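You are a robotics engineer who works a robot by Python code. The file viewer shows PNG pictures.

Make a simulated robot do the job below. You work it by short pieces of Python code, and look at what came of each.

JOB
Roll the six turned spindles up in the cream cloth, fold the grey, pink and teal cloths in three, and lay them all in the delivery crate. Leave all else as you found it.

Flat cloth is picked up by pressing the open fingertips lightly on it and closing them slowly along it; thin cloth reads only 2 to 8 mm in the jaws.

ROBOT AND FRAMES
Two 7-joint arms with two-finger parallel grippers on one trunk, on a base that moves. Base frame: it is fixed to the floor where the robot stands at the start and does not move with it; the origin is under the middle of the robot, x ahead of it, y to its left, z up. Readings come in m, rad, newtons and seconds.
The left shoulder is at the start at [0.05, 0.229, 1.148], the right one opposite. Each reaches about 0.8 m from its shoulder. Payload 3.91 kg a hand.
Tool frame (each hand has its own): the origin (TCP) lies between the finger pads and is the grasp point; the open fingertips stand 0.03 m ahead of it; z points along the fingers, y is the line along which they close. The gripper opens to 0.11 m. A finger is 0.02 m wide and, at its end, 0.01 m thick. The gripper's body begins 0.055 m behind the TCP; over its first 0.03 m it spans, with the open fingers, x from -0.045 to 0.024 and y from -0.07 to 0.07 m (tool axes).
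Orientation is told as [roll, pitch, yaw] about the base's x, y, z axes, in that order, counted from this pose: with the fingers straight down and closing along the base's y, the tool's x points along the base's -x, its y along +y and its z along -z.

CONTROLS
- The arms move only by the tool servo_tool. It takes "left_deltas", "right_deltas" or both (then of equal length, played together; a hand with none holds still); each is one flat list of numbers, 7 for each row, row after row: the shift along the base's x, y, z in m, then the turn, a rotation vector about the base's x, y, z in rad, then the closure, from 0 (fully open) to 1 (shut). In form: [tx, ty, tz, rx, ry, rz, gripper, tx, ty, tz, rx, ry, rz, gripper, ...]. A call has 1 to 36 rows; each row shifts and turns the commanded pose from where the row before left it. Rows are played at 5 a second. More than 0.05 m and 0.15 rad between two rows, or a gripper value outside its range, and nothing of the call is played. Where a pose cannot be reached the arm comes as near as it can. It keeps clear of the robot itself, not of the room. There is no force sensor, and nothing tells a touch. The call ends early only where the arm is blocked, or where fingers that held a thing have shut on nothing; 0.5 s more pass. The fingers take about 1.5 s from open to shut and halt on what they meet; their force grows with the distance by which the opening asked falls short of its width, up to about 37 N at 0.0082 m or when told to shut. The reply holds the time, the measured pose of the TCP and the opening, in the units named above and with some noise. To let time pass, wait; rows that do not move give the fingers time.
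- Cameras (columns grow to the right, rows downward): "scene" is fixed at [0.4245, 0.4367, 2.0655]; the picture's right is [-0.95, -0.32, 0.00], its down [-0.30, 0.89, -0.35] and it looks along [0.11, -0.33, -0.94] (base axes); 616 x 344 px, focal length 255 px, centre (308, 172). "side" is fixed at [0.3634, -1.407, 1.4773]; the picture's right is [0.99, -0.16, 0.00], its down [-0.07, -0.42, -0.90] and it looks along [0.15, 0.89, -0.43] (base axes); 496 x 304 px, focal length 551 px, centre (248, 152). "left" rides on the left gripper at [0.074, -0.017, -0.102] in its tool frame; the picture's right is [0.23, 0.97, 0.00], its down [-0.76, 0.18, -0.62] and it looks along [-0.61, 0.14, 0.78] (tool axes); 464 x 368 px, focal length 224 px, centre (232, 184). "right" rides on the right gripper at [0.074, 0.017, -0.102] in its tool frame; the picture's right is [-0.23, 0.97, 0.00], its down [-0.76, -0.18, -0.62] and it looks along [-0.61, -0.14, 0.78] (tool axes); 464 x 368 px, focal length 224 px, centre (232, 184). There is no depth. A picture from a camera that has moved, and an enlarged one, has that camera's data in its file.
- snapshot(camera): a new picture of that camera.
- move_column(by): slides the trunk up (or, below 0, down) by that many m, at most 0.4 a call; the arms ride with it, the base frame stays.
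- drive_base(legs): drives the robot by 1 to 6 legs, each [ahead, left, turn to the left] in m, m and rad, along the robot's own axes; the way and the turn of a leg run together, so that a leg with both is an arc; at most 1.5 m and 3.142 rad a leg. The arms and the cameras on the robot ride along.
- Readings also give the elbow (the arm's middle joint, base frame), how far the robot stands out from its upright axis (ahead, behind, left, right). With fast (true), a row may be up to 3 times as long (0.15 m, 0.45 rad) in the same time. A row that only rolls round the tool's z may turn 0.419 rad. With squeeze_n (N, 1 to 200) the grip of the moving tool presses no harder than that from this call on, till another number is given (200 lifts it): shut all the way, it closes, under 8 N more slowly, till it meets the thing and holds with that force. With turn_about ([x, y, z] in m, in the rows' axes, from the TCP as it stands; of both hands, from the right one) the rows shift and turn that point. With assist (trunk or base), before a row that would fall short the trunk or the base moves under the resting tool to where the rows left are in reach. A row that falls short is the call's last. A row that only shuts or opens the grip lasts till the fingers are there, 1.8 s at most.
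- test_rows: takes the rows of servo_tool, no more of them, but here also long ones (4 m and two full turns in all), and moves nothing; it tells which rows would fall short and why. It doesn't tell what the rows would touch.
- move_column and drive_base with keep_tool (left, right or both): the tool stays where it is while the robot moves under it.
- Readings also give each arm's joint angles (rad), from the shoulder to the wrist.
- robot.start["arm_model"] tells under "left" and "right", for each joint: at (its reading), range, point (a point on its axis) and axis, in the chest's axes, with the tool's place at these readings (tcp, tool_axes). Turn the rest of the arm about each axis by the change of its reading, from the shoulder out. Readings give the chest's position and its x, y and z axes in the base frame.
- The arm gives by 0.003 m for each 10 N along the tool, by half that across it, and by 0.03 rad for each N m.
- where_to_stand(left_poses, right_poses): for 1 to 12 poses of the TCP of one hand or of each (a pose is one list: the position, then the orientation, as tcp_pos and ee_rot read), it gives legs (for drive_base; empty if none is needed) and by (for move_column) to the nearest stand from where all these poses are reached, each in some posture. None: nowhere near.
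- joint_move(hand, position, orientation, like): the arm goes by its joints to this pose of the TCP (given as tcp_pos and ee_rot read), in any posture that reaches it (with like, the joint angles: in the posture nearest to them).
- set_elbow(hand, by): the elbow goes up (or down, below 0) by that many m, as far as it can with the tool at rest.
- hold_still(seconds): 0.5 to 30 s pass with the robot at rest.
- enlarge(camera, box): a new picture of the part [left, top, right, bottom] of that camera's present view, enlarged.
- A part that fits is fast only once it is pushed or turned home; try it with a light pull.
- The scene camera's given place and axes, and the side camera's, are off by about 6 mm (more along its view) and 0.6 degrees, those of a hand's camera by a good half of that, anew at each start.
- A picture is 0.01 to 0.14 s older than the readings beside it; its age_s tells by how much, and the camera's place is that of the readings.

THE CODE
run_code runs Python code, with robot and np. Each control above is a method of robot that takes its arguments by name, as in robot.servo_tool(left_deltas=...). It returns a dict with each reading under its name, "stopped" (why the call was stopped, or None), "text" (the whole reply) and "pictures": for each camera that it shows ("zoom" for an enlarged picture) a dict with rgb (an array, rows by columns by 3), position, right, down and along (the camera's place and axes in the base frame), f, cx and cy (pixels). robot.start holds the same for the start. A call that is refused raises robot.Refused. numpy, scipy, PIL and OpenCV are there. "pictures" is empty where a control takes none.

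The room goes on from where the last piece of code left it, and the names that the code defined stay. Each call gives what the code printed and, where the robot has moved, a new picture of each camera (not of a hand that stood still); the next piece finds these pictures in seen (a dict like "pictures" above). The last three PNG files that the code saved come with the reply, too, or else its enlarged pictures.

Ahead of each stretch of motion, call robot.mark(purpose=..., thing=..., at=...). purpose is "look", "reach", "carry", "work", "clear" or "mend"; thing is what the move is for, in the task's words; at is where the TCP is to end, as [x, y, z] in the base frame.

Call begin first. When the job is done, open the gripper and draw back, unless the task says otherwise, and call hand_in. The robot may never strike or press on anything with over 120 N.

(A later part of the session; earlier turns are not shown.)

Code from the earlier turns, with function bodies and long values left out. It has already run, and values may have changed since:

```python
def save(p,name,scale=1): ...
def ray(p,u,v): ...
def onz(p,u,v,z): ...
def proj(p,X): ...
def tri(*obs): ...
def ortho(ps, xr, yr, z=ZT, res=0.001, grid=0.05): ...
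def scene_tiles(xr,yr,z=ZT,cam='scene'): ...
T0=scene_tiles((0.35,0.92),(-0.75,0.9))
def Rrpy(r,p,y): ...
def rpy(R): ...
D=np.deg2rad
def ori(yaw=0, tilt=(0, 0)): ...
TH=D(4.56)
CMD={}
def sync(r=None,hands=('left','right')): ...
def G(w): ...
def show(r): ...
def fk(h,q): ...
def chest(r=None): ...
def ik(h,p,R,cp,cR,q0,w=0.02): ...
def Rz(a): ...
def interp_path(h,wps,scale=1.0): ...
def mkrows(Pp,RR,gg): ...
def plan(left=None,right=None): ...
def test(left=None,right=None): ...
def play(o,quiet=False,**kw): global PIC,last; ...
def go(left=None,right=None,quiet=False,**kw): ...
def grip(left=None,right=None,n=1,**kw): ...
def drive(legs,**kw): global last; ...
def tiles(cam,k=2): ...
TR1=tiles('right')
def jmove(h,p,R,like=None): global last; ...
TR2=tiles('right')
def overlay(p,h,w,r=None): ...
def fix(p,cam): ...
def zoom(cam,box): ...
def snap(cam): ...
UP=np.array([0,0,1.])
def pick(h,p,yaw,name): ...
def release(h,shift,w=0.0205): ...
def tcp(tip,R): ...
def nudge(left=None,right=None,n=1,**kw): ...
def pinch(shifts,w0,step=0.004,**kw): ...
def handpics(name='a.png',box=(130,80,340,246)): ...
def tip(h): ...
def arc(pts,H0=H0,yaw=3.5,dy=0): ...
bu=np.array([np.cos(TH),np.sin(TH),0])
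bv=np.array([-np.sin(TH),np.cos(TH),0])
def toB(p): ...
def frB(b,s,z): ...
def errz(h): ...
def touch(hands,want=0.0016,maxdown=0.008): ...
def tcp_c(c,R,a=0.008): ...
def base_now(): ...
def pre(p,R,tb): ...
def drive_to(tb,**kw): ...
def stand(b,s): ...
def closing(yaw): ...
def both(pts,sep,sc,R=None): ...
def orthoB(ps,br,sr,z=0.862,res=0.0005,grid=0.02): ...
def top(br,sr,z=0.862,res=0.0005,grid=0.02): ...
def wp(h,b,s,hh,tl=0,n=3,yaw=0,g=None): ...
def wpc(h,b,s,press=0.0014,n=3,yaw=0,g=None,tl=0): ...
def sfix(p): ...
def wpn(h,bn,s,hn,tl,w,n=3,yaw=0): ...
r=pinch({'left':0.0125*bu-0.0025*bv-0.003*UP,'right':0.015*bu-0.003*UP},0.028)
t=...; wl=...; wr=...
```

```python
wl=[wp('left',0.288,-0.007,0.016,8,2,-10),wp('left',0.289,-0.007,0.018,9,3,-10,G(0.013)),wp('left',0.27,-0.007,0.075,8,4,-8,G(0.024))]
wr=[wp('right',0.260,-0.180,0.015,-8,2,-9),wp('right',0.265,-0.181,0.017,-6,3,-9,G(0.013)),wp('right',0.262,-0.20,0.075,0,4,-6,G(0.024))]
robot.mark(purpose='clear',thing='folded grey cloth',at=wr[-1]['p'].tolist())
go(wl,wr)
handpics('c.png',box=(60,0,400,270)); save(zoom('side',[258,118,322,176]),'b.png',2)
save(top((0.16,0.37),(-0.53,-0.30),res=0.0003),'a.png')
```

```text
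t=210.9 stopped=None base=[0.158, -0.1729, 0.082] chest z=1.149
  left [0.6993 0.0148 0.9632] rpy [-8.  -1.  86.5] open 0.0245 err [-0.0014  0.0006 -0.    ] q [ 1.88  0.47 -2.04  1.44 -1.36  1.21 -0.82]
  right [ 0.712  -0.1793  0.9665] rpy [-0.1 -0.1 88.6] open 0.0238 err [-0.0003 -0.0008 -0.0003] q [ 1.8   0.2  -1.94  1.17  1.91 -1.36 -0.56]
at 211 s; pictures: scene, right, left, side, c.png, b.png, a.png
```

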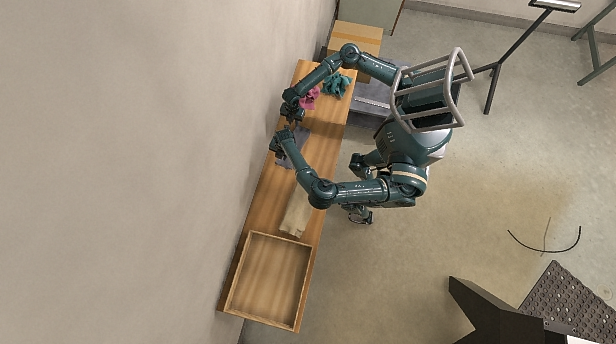

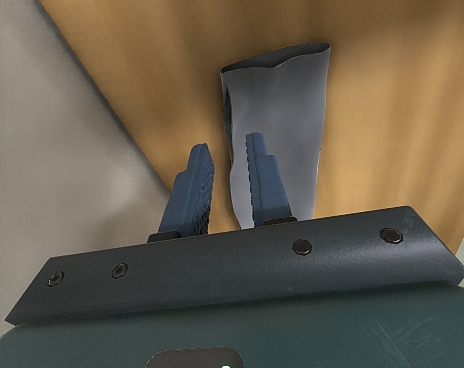

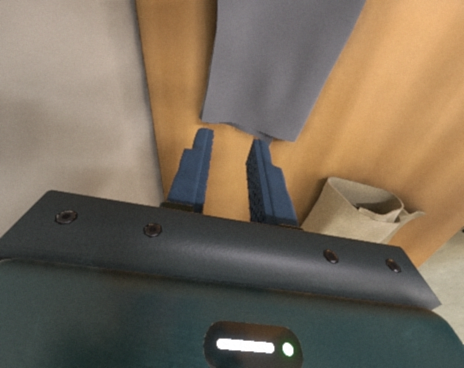

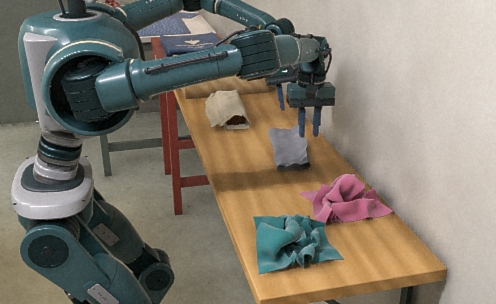

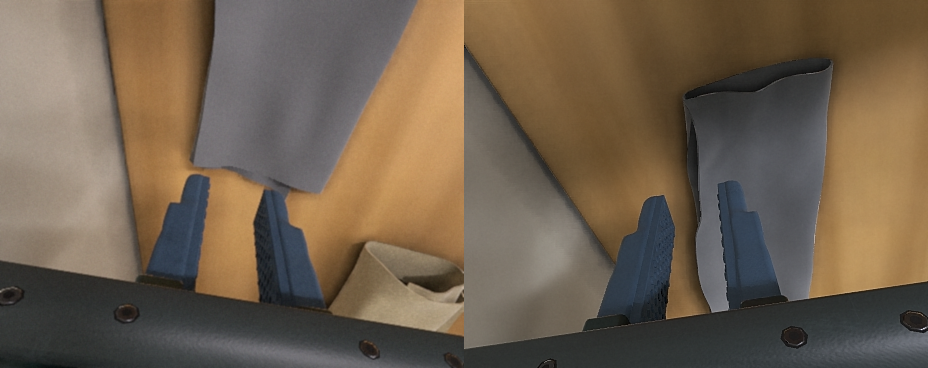

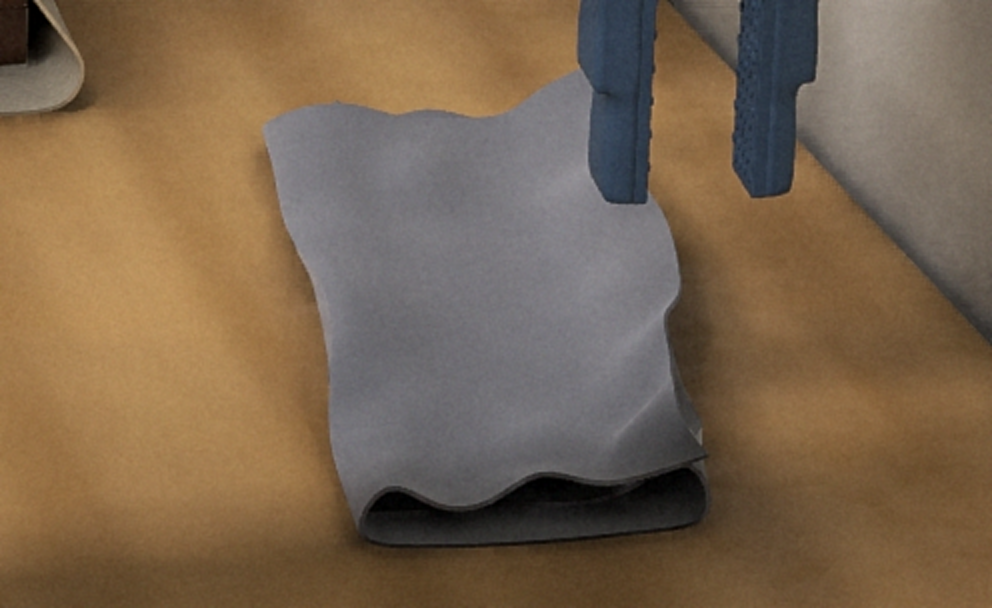

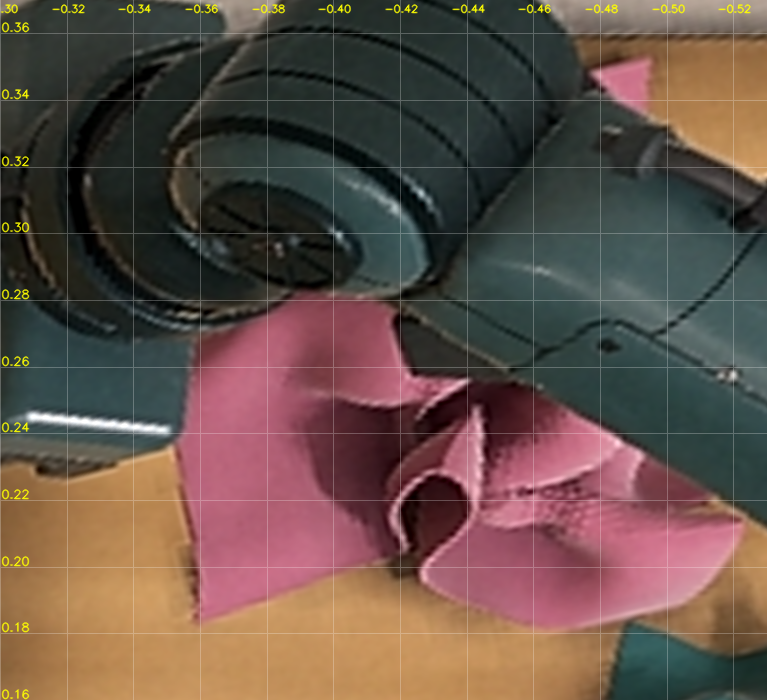

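```python
a=orthoB(T0,(0.16,0.37),(-0.55,-0.32),z=0.862,res=0.0003)
b=orthoB(TR2,(0.16,0.37),(-0.55,-0.32),z=0.864,res=0.0003)
save(np.hstack([a,b]),'a.png')
zs=zoom('side',[296,165,398,232]); save(zs,'b.png',3)
save(orthoB(TR1,(0.16,0.37),(-0.55,-0.32),z=0.864,res=0.0003),'c.png')
```

```text
at 211 s; pictures: a.png, b.png, c.png
```

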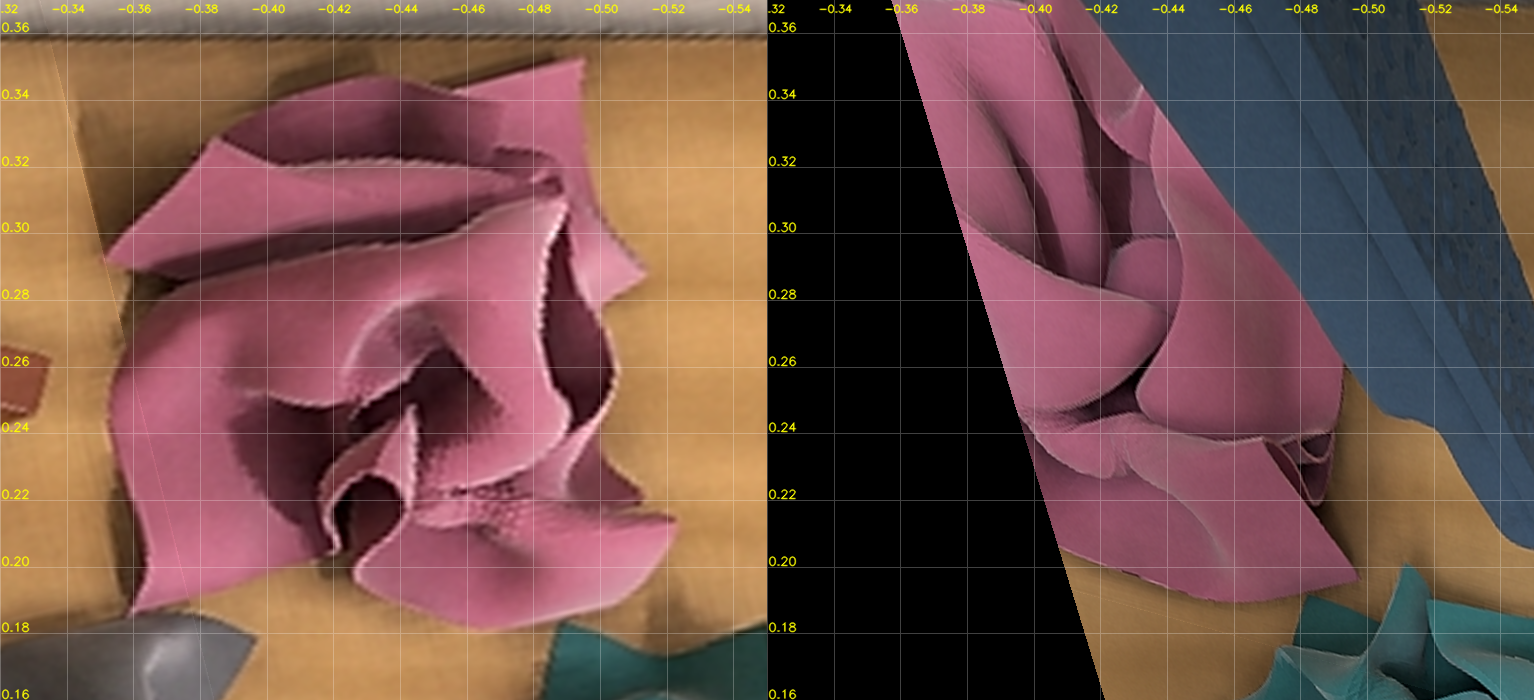

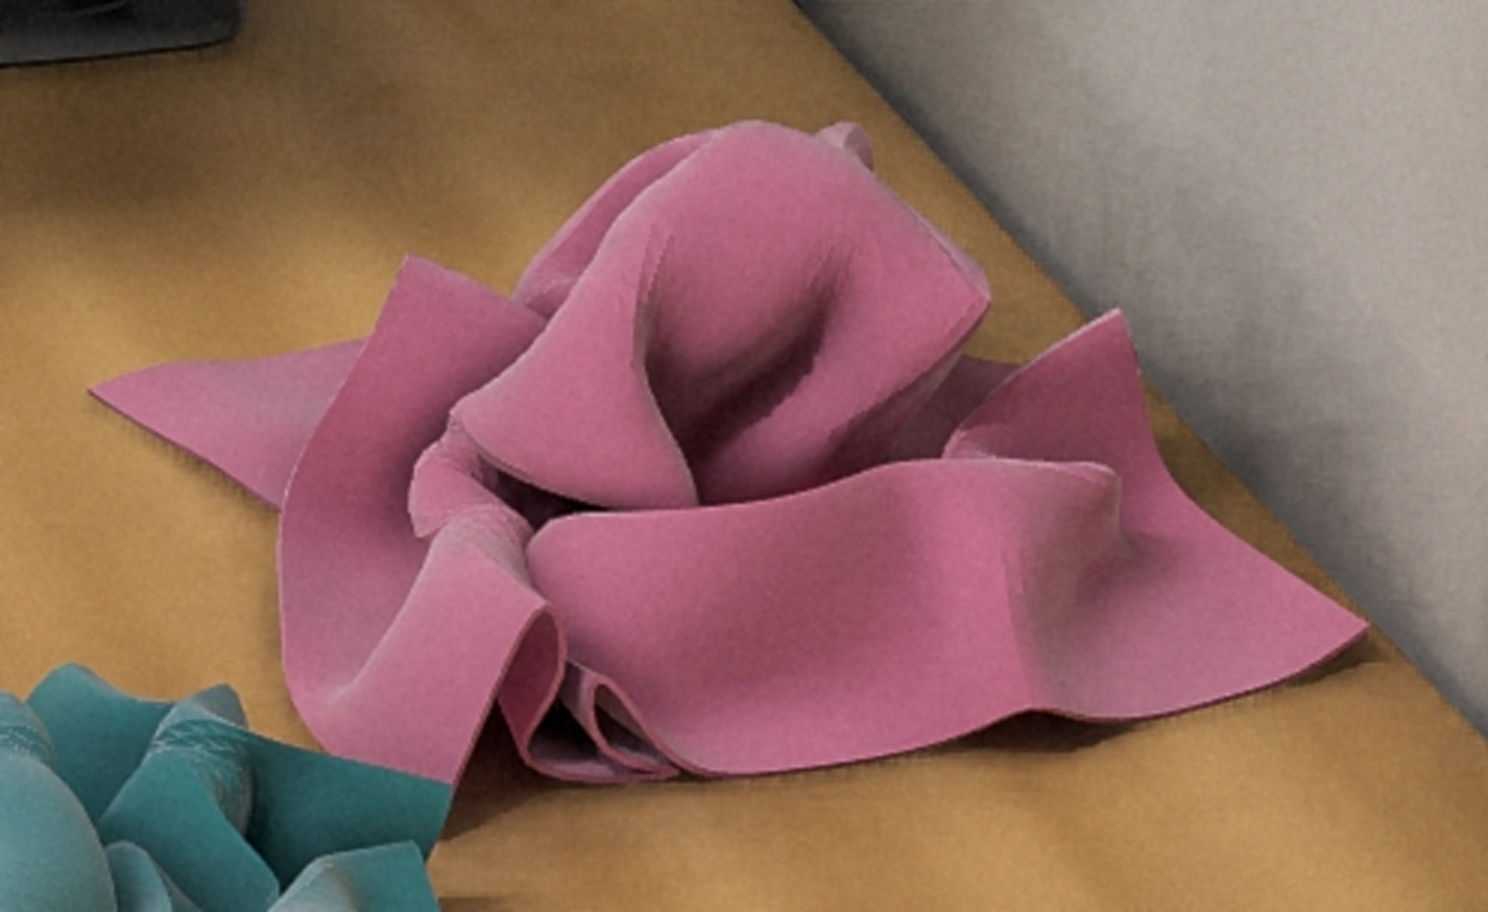

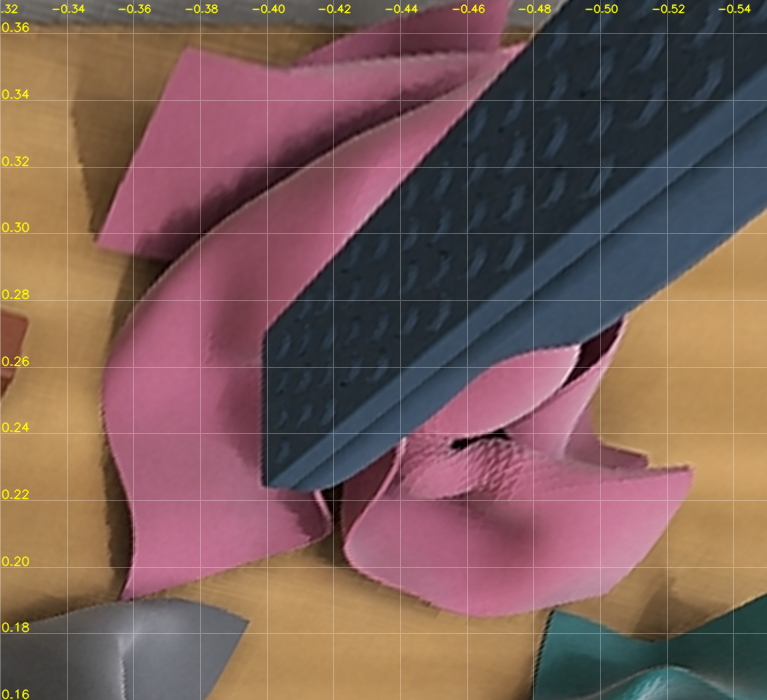

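```python
tb=stand(-0.29,-0.30)
def wp_pre(h,b,s,hh,tl,n,yaw,g,tb):
    d=wp(h,b,s,hh,tl,n,yaw,g); d['p'],d['R']=pre(d['p'],d['R'],tb); return d
wl=[wp_pre('left',0.205,-0.375,0.085,0,10,12,G(0.036),tb)]
wr=[wp_pre('right',0.17,-0.585,0.13,0,10,0,G(0.036),tb)]
robot.mark(purpose='reach',thing='near-left corner of the pink cloth',at=frB(0.21,-0.375,0.89).tolist())
t=test(wl,wr); assert 'every row' in t['text']
go(wl,wr,quiet=True)
drive_to(tb)
TL=tiles('left')
save(orthoB(TL,(0.15,0.29),(-0.47,-0.33),z=0.8595,res=0.0002,grid=0.01),'a.png')
X,e=tri((sfix(zs),90/3,392/3),(TR1[0],*proj(TR1[0],frB(0.190,-0.357,0.864)))); print(toB(X),e)
```

```text
10 rows: every row is in reach
t=215.7 stopped=None base=[0.1726, -0.3263, 0.079] chest z=1.149
  left [ 0.6683 -0.3584  0.9731] rpy [  0.1  -0.2 106.3] open 0.0346 err [0. 0. 0.] q [ 1.84 -0.09 -1.94  1.13 -1.15  1.35 -0.25]
  right [ 0.6505 -0.572   1.0212] rpy [-0.2 -0.1 94.5] open 0.036 err [0. 0. 0.] q [ 2.07  0.96 -2.03  1.78  1.84 -1.48 -0.83]
[ 0.1887 -0.3565  0.8645] [0.0011, 0.0011]
at 216 s; pictures: scene, right, left, side, a.png
```

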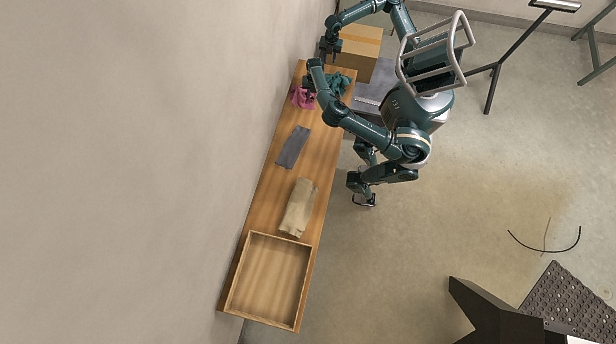

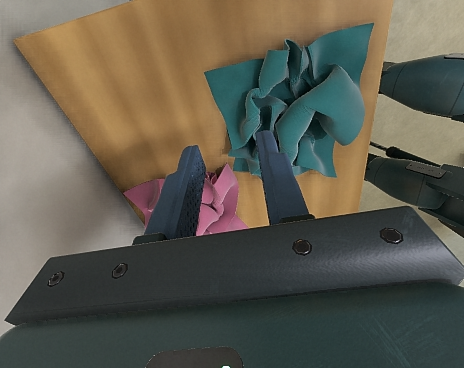

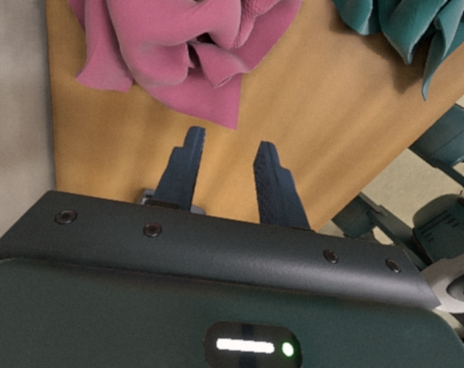

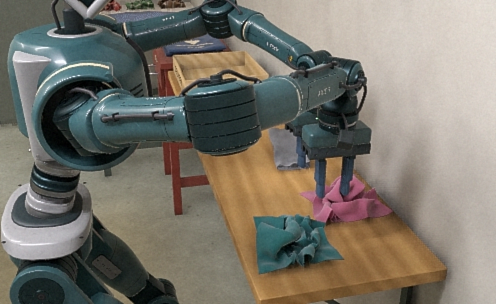

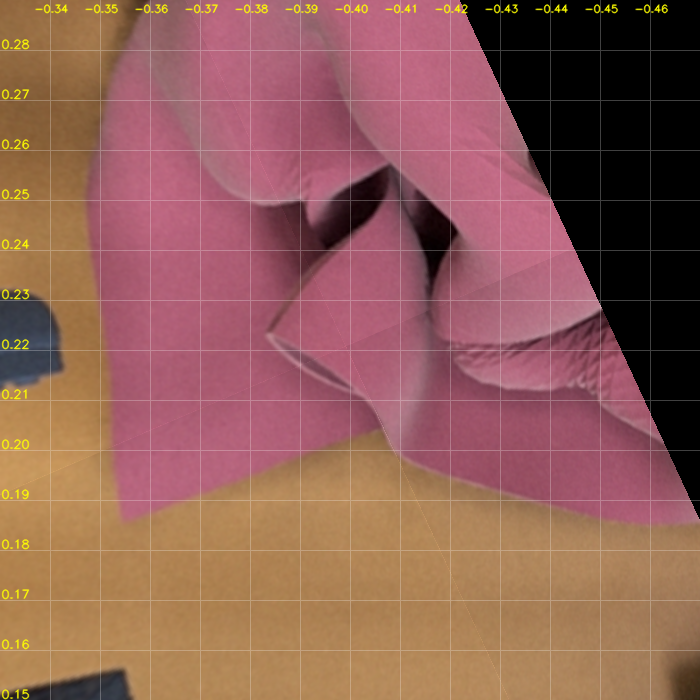

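```python
def cdir(yaw): return Rz(TH+D(yaw))@np.array([1.,0,0])
go([wp('left',0.2125,-0.3645,0.014,0,4,12,G(0.037)),wpc('left',0.2125,-0.3645,yaw=12)],quiet=True)
touch(['left'])
a=zoom('left',[150,75,320,210])['rgb']
robot.mark(purpose='work',thing='near-left corner of the pink cloth, pinched',at=CMD['left']['p'].tolist())
r=pinch({'left':0.012*cdir(12)},0.037,step=0.0033)
save(np.hstack([a,zoom('left',[150,75,320,210])['rgb']]),'a.png')
```

```text
left give 0.0015 lowest tip z 0.8595 at [ 0.6759 -0.3468]
t=220.7 stopped=None base=[0.1727, -0.3266, 0.079] chest z=1.149
  left [ 0.6864 -0.3438  0.8894] rpy [ -0.1   0.1 106.5] open 0.0025 err [-0.0011 -0.0008  0.0014] q [ 1.67 -0.1  -2.02  1.04 -1.24  1.24 -0.3 ]
  right [ 0.6504 -0.572   1.0215] rpy [-0.2 -0.1 94.5] open 0.036 err [-0.0001  0.      0.0003] q [ 2.07  0.96 -2.03  1.78  1.84 -1.48 -0.83]
at 221 s; pictures: scene, left, side, a.png
```

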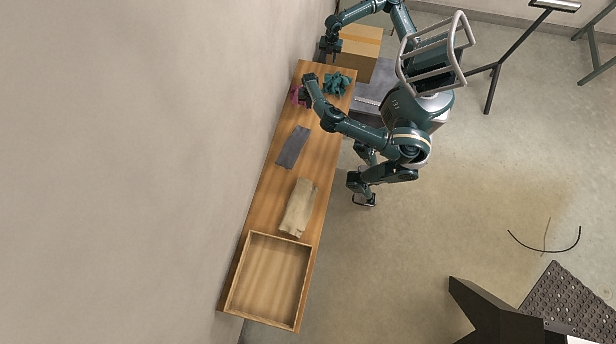

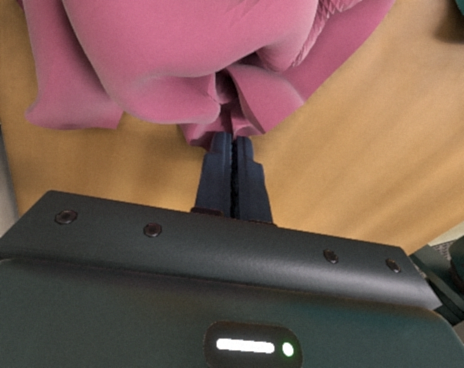

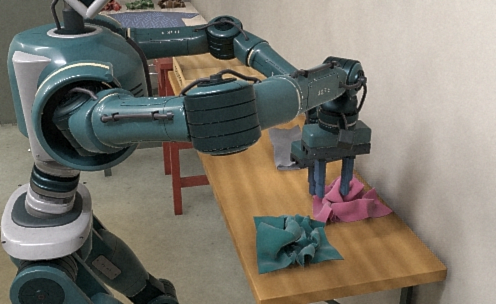

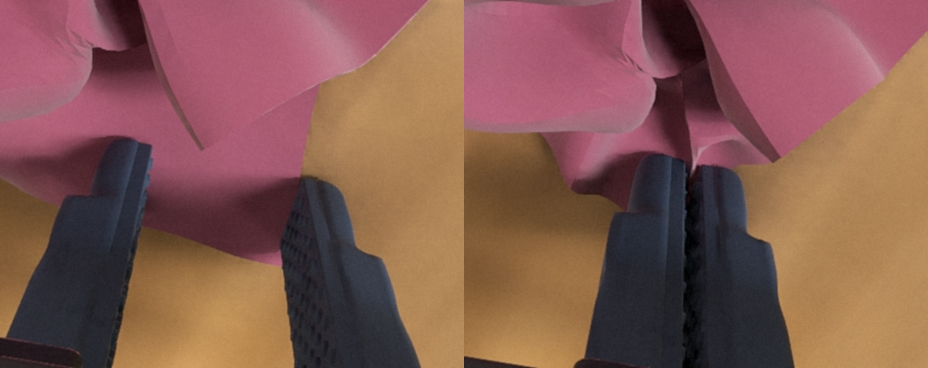

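```python
wl=[wp('left',0.205,-0.345,0.018,0,3,10),wp('left',0.15,-0.285,0.022,0,4,0),wp('left',0.10,-0.215,0.022,0,5,-10)]
robot.mark(purpose='work',thing='pink cloth, near edge drawn out',at=wl[-1]['p'].tolist())
t=test(wl); assert 'every row' in t['text']
go(wl)
save(zoom('side',[240,135,400,235]),'b.png',2)
save(top((0.05,0.37),(-0.55,-0.18),res=0.0005),'a.png')
```

```text
12 rows: every row is in reach
t=223.6 stopped=None base=[0.1727, -0.3265, 0.079] chest z=1.149
  left [ 0.5516 -0.2063  0.9108] rpy [-0.1  0.1 84.5] open 0.0025 err [-0.0004  0.0001  0.0003] q [ 1.91  0.45 -2.11  1.98 -1.43  1.1  -0.34]
  right [ 0.6505 -0.572   1.0214] rpy [-0.2 -0.1 94.5] open 0.036 err [0.     0.     0.0002] q [ 2.07  0.96 -2.03  1.78  1.84 -1.48 -0.83]
at 224 s; pictures: scene, left, side, b.png, a.png
```

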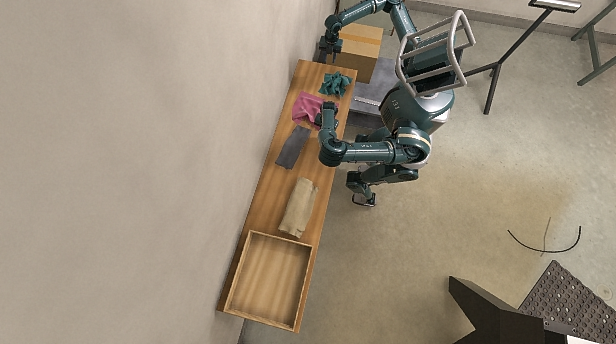

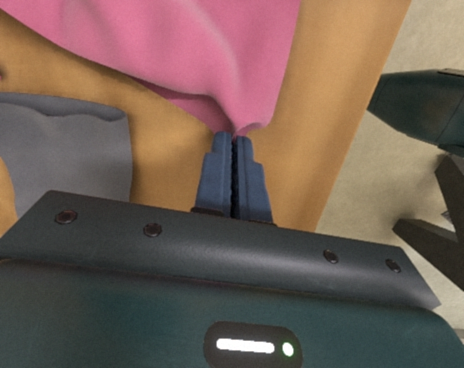

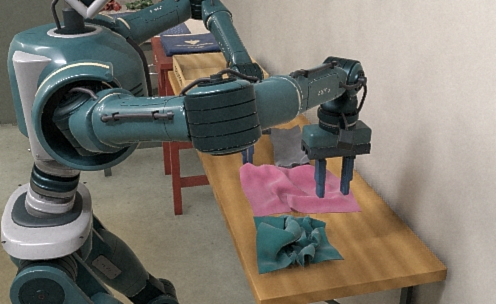

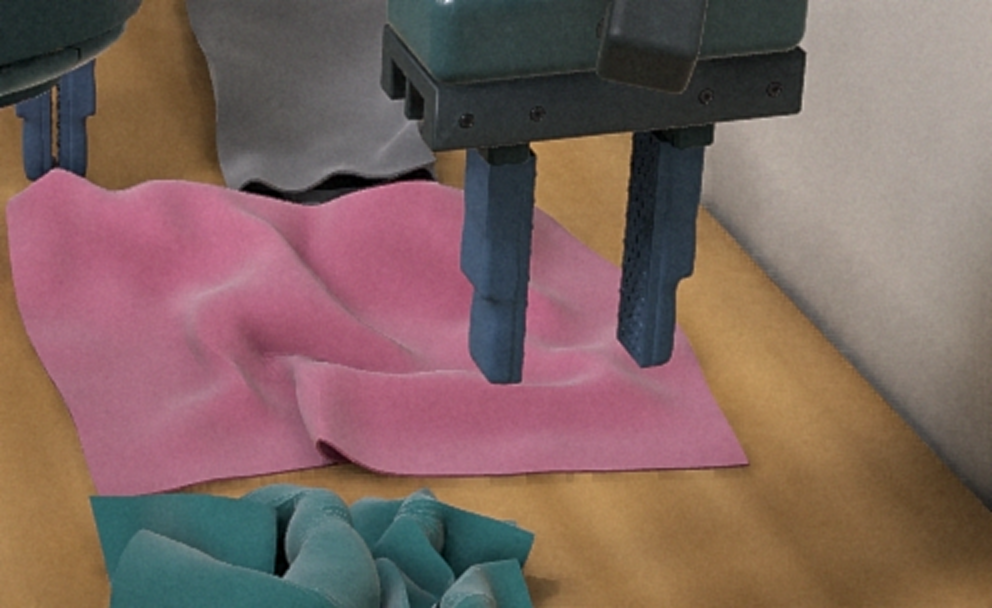

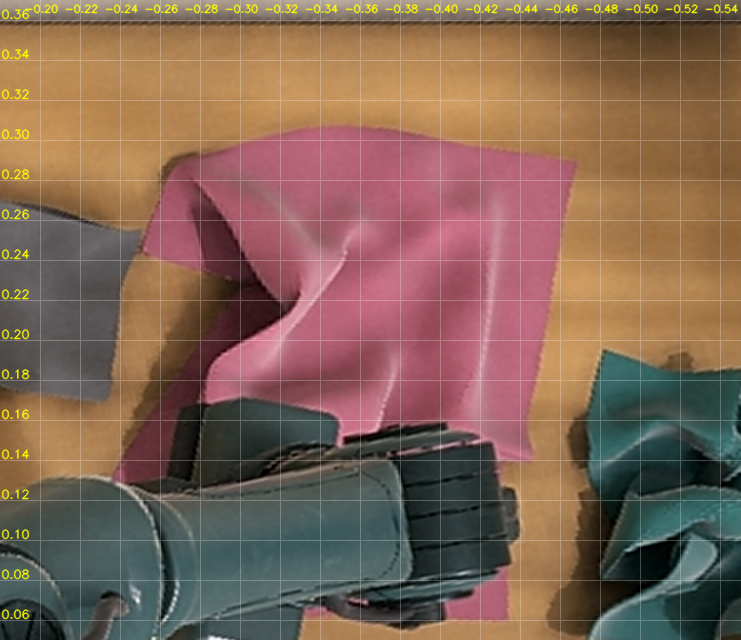

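```python
wr=[wp('right',0.13,-0.50,0.11,0,4,0),wp('right',0.082,-0.425,0.045,0,5,-2,G(0.037))]
robot.mark(purpose='reach',thing='near-right corner of the pink cloth',at=frB(0.082,-0.422,0.892).tolist())
t=test(right=wr); assert 'every row' in t['text']
go(right=wr)
TR=tiles('right')
save(orthoB(TR,(0.03,0.17),(-0.48,-0.34),z=0.863,res=0.0002,grid=0.01),'a.png')
```

```text
9 rows: every row is in reach
t=225.8 stopped=None base=[0.1727, -0.3265, 0.079] chest z=1.149
  left [ 0.5516 -0.2066  0.9107] rpy [-0.1  0.1 84.5] open 0.0025 err [-0.0004 -0.0002  0.0002] q [ 1.91  0.45 -2.11  1.98 -1.42  1.1  -0.34]
  right [ 0.5505 -0.4169  0.9373] rpy [-0.1 -0.1 92.6] open 0.036 err [-0.0002  0.0002  0.0005] q [ 1.93  0.62 -2.05  2.1   1.7  -1.2  -0.15]
at 226 s; pictures: scene, right, side, a.png
```

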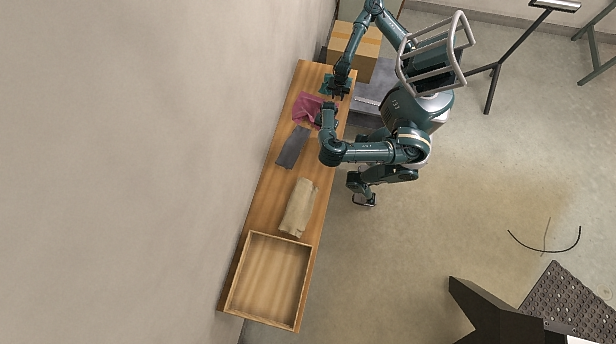

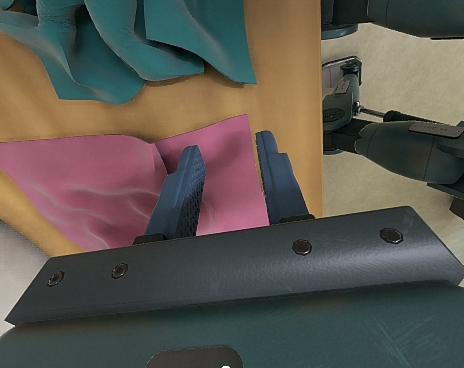

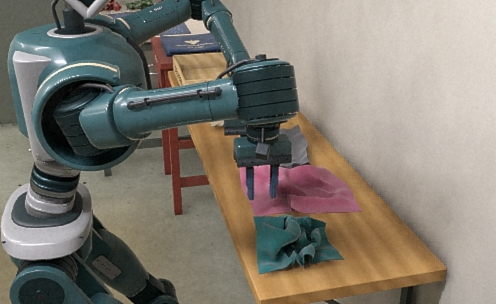

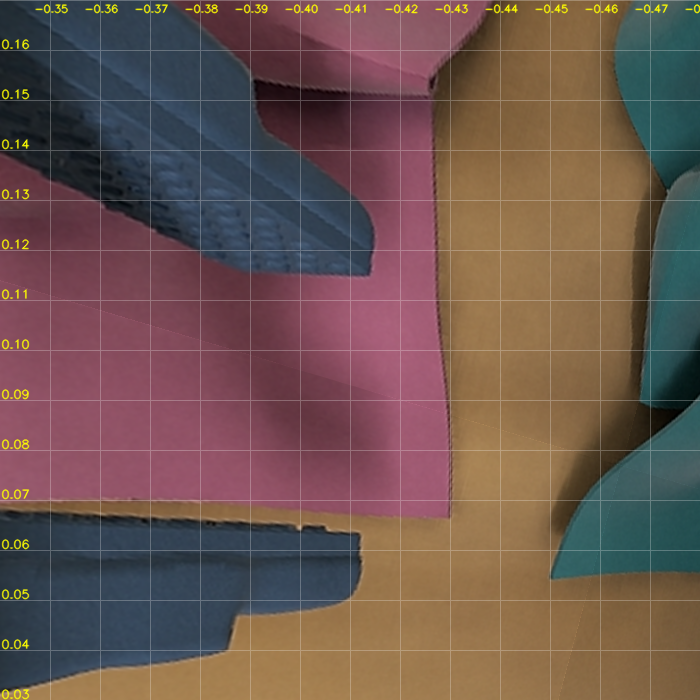

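```python
go(right=[wp('right',0.0895,-0.4165,0.014,0,3,-2),wpc('right',0.0895,-0.4165,yaw=-2)],quiet=True)
touch(['right'])
robot.mark(purpose='work',thing='near-right corner of the pink cloth, pinched',at=CMD['right']['p'].tolist())
r=pinch({'right':0.012*cdir(-2)},0.037,step=0.0033)
save(zoom('right',[150,75,320,210]),'c.png')
assert r['right_opening']>0.0008
w=both([(0.06,0.09,4,0,0.203,-0.315),(0.0,0.21,4,-5,0.207,-0.29),(-0.045,0.255,4,-15,0.21,-0.24)],0.2,-0.11)
robot.mark(purpose='work',thing='pink cloth, lifted to hang out',at=w['right'][-1]['p'].tolist())
t=test(**w); assert 'every row' in t['text']
go(**w)
zs=zoom('side',[140,50,300,240]); save(zs,'b.png',2)
handpics(box=(0,0,464,290))
```

```text
right give 0.0021 lowest tip z 0.8637 at [ 0.5581 -0.4076]
t=229.7 stopped=None base=[0.1726, -0.3266, 0.079] chest z=1.149
  left [ 0.5513 -0.2068  0.9109] rpy [-0.1  0.1 84.5] open 0.0025 err [-0.0007 -0.0004  0.0004] q [ 1.91  0.45 -2.11  1.98 -1.42  1.1  -0.34]
  right [ 0.5694 -0.4077  0.8936] rpy [ 0.  -0.3 92.8] open 0.0022 err [-0.0001 -0.0002  0.002 ] q [ 1.82  0.57 -2.08  2.    1.62 -1.14 -0.17]
12 rows: every row is in reach
t=232.6 stopped=None base=[0.1726, -0.3266, 0.079] chest z=1.149
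  left [ 0.4083 -0.1385  1.1424] rpy [15.  -0.2 94.5] open 0.0025 err [-0.0005 -0.001  -0.0001] q [ 2.37  0.86 -1.77  2.2  -0.66  1.68 -0.25]
  right [ 0.4254 -0.3474  1.1465] rpy [15.   0.  94.5] open 0.0022 err [-0.0001 -0.0005  0.0007] q [ 2.26  0.44 -1.63  2.01  2.49 -1.54 -0.04]
at 233 s; pictures: scene, right, left, side, c.png, b.png, a.png
```

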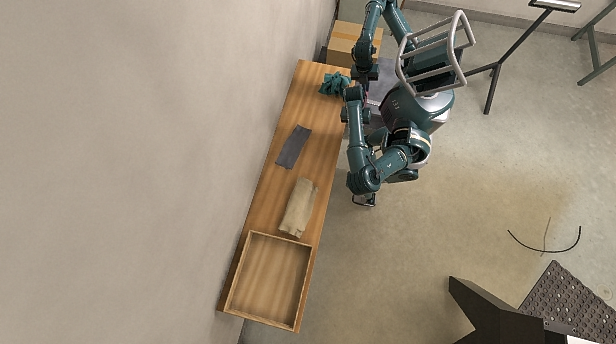

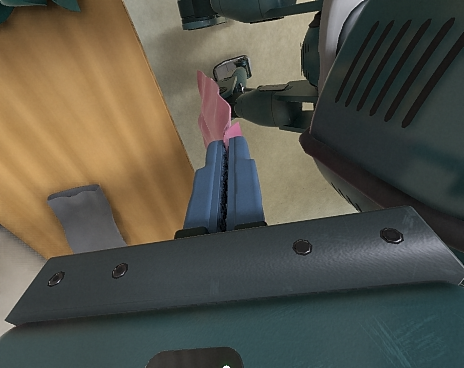

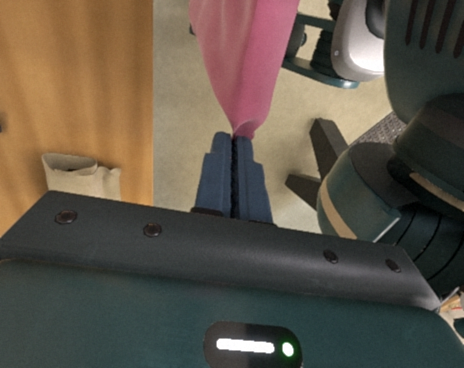

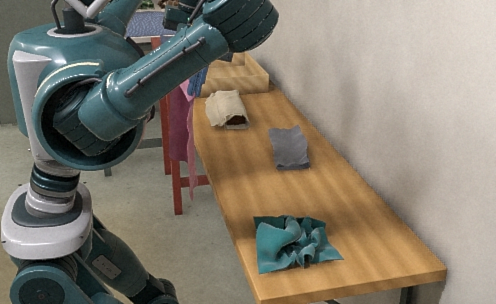

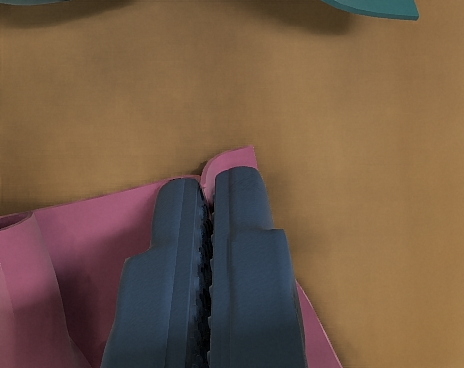

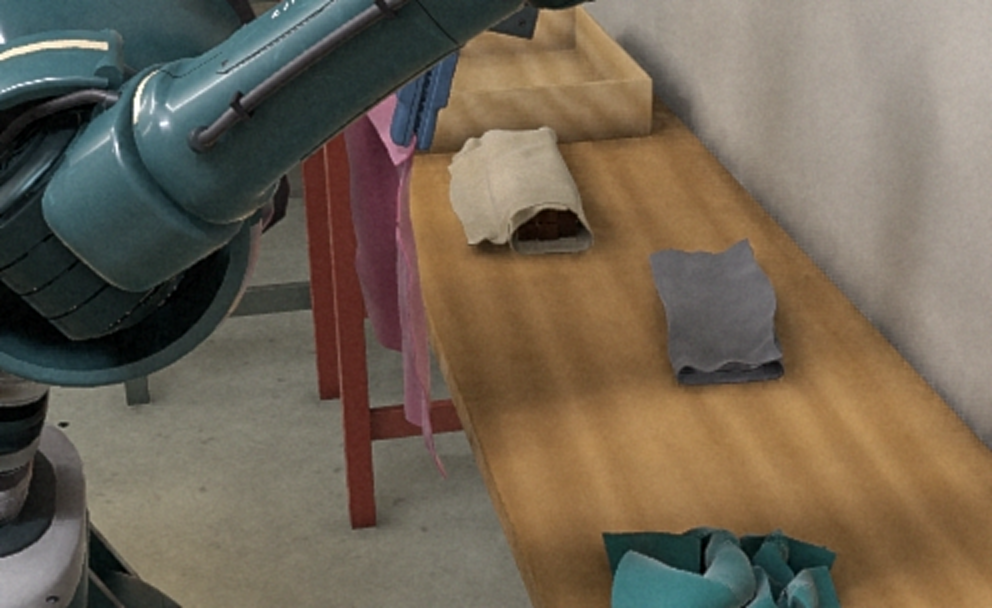

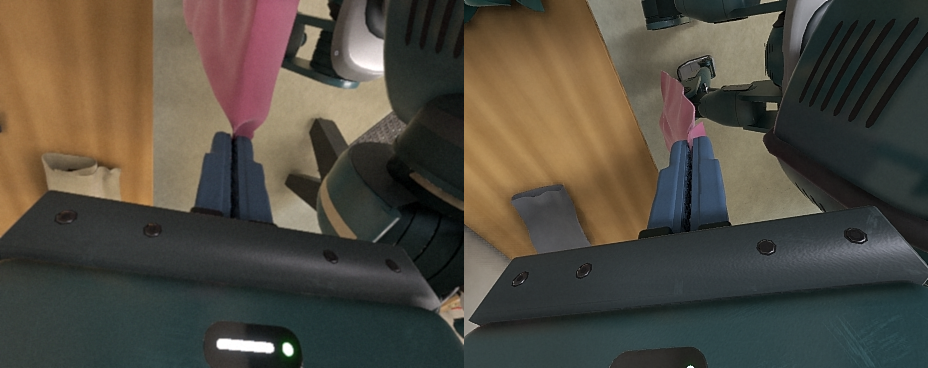

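```python
zs=zoom('side',[160,70,230,190]); save(zs,'a.png',2)
zl=zoom('left',[150,0,330,143]); zr=zoom('right',[165,50,290,150])
save(np.hstack([zl['rgb'],zr['rgb']]),'b.png',2)
zc_=zoom('scene',[325,75,395,155]); save(zc_,'c.png',2)
```

```text
at 235 s; pictures: a.png, b.png, c.png
```

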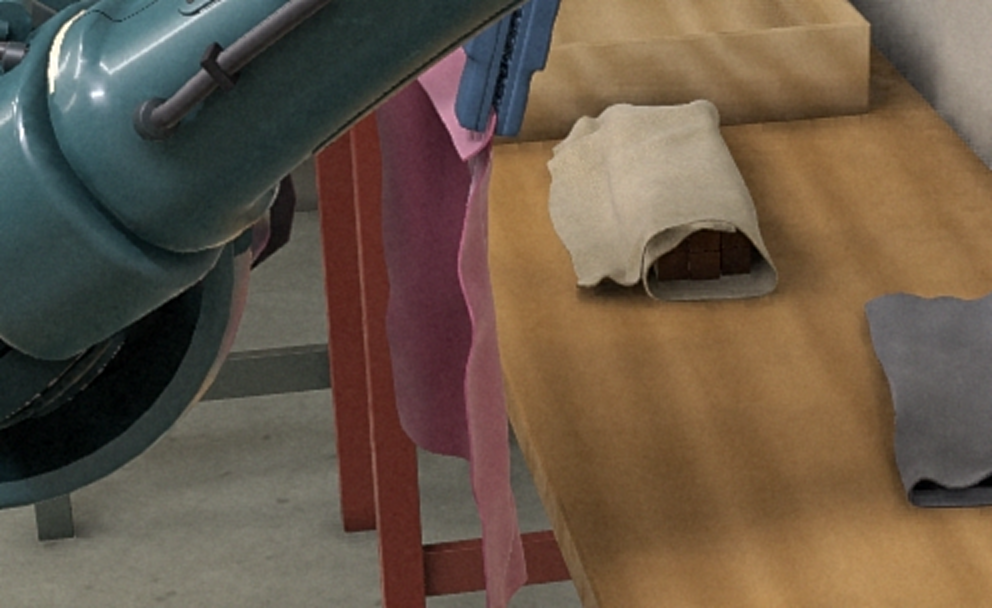

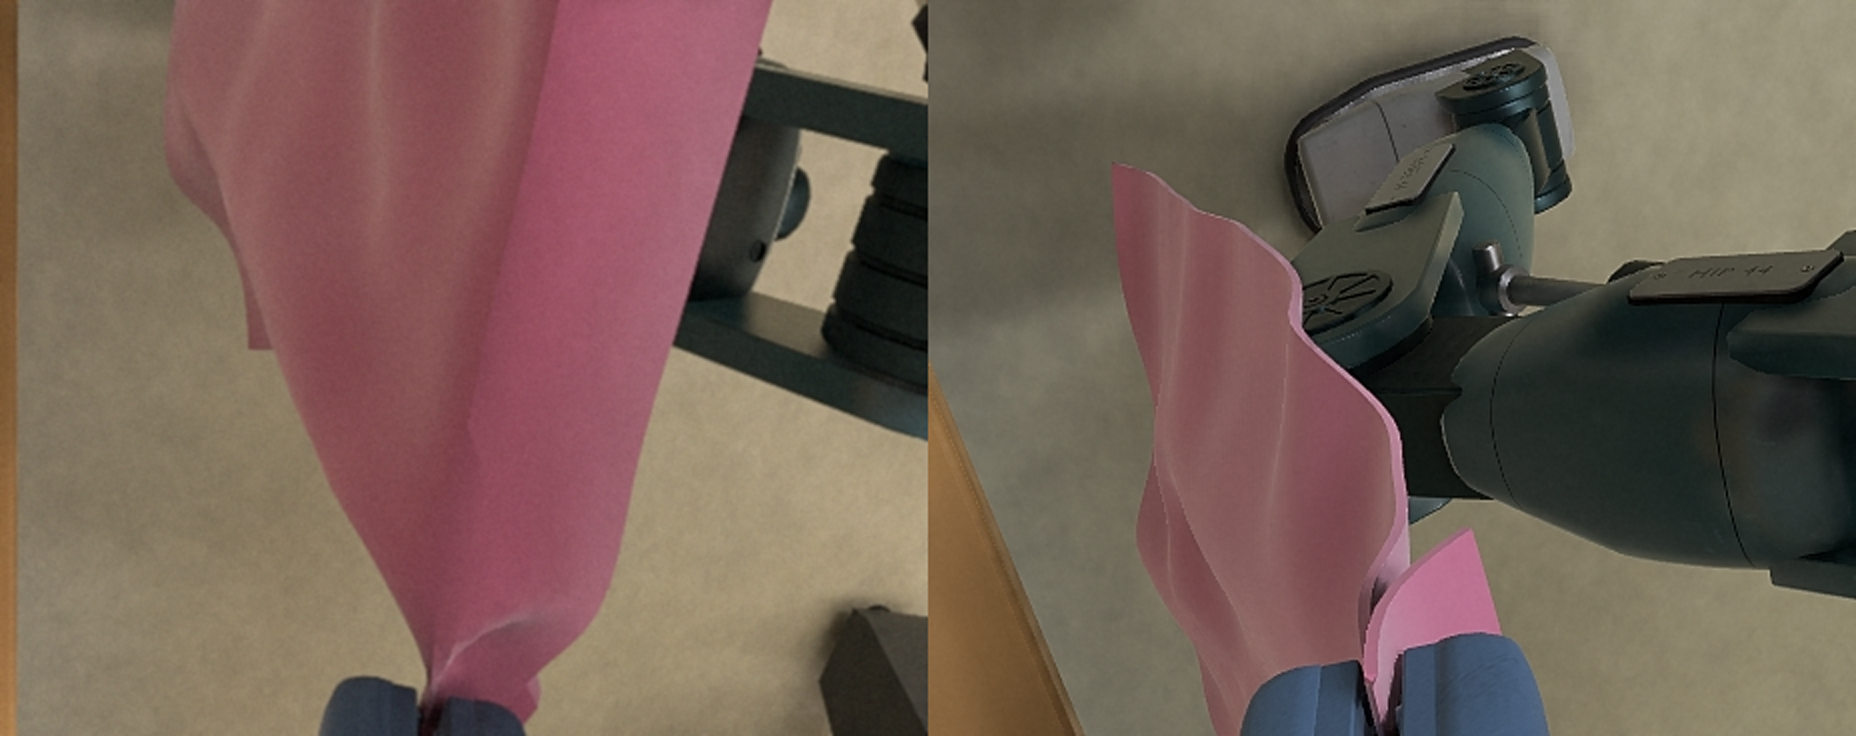

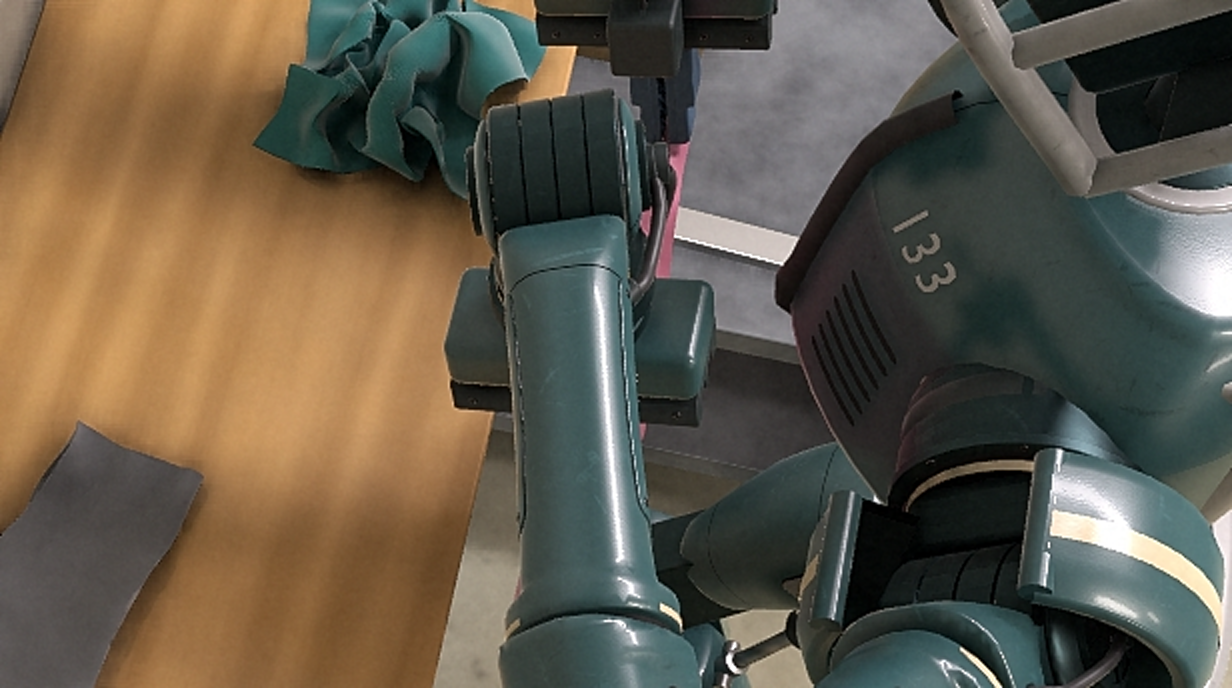

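```python
zs=zoom('side',[140,50,300,240]); zr=zoom('right',[165,50,290,150]); zl=zoom('left',[150,0,330,143])
X,e=tri((sfix(zs),446/2,477/2),(zr,(1113-928)/2,162/2)); print('bottom right',toB(X),e,'tip',toB(tip('right')),np.linalg.norm(X-tip('right')))
X2=onz(zl,249/2,349/2,X[2]-0.003); print('bottom left',toB(X2),toB(tip('left')),np.linalg.norm(X2-X))
w=both([(-0.045,0.13,6,-15,0.212,-0.115),(-0.02,0.055,3,-14,0.212,-0.105),(0.04,0.035,3,-10),(0.13,0.035,4,-5),(0.175,0.06,3,0)],0.212,-0.105)
t=test(**w); assert 'every row' in t['text']
robot.mark(purpose='work',thing='pink cloth, spread on the bench',at=w['right'][-1]['p'].tolist())
go(**w)
save(top((-0.05,0.33),(-0.30,0.08)),'a.png')
save(zoom('side',[170,100,330,200]),'b.png',2)
handpics('c.png',box=(0,0,464,290))
```

```text
bottom right [-0.0384 -0.3617  0.8843] [0.0079, 0.0079] tip [-0.045  -0.345   1.1168] 0.23314197553212104
bottom left [-0.0599 -0.1279  0.8813] [-0.045  -0.135   1.1135] 0.23477106926111305
19 rows: every row is in reach
t=239.7 stopped=None base=[0.1727, -0.3265, 0.079] chest z=1.148
  left [0.6092 0.014  0.9485] rpy [-0.1 -0.2 94.4] open 0.0025 err [-0.0004 -0.0009 -0.    ] q [ 1.92  0.98 -2.07  1.76 -1.42  1.34 -0.86]
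  right [ 0.6268 -0.1968  0.9525] rpy [ 0.1  0.  94.4] open 0.0022 err [ 0.0004 -0.0004  0.0007] q [ 1.88 -0.13 -2.03  1.22  2.06 -1.24 -0.37]
at 241 s; pictures: scene, right, left, side, a.png, b.png, c.png
```

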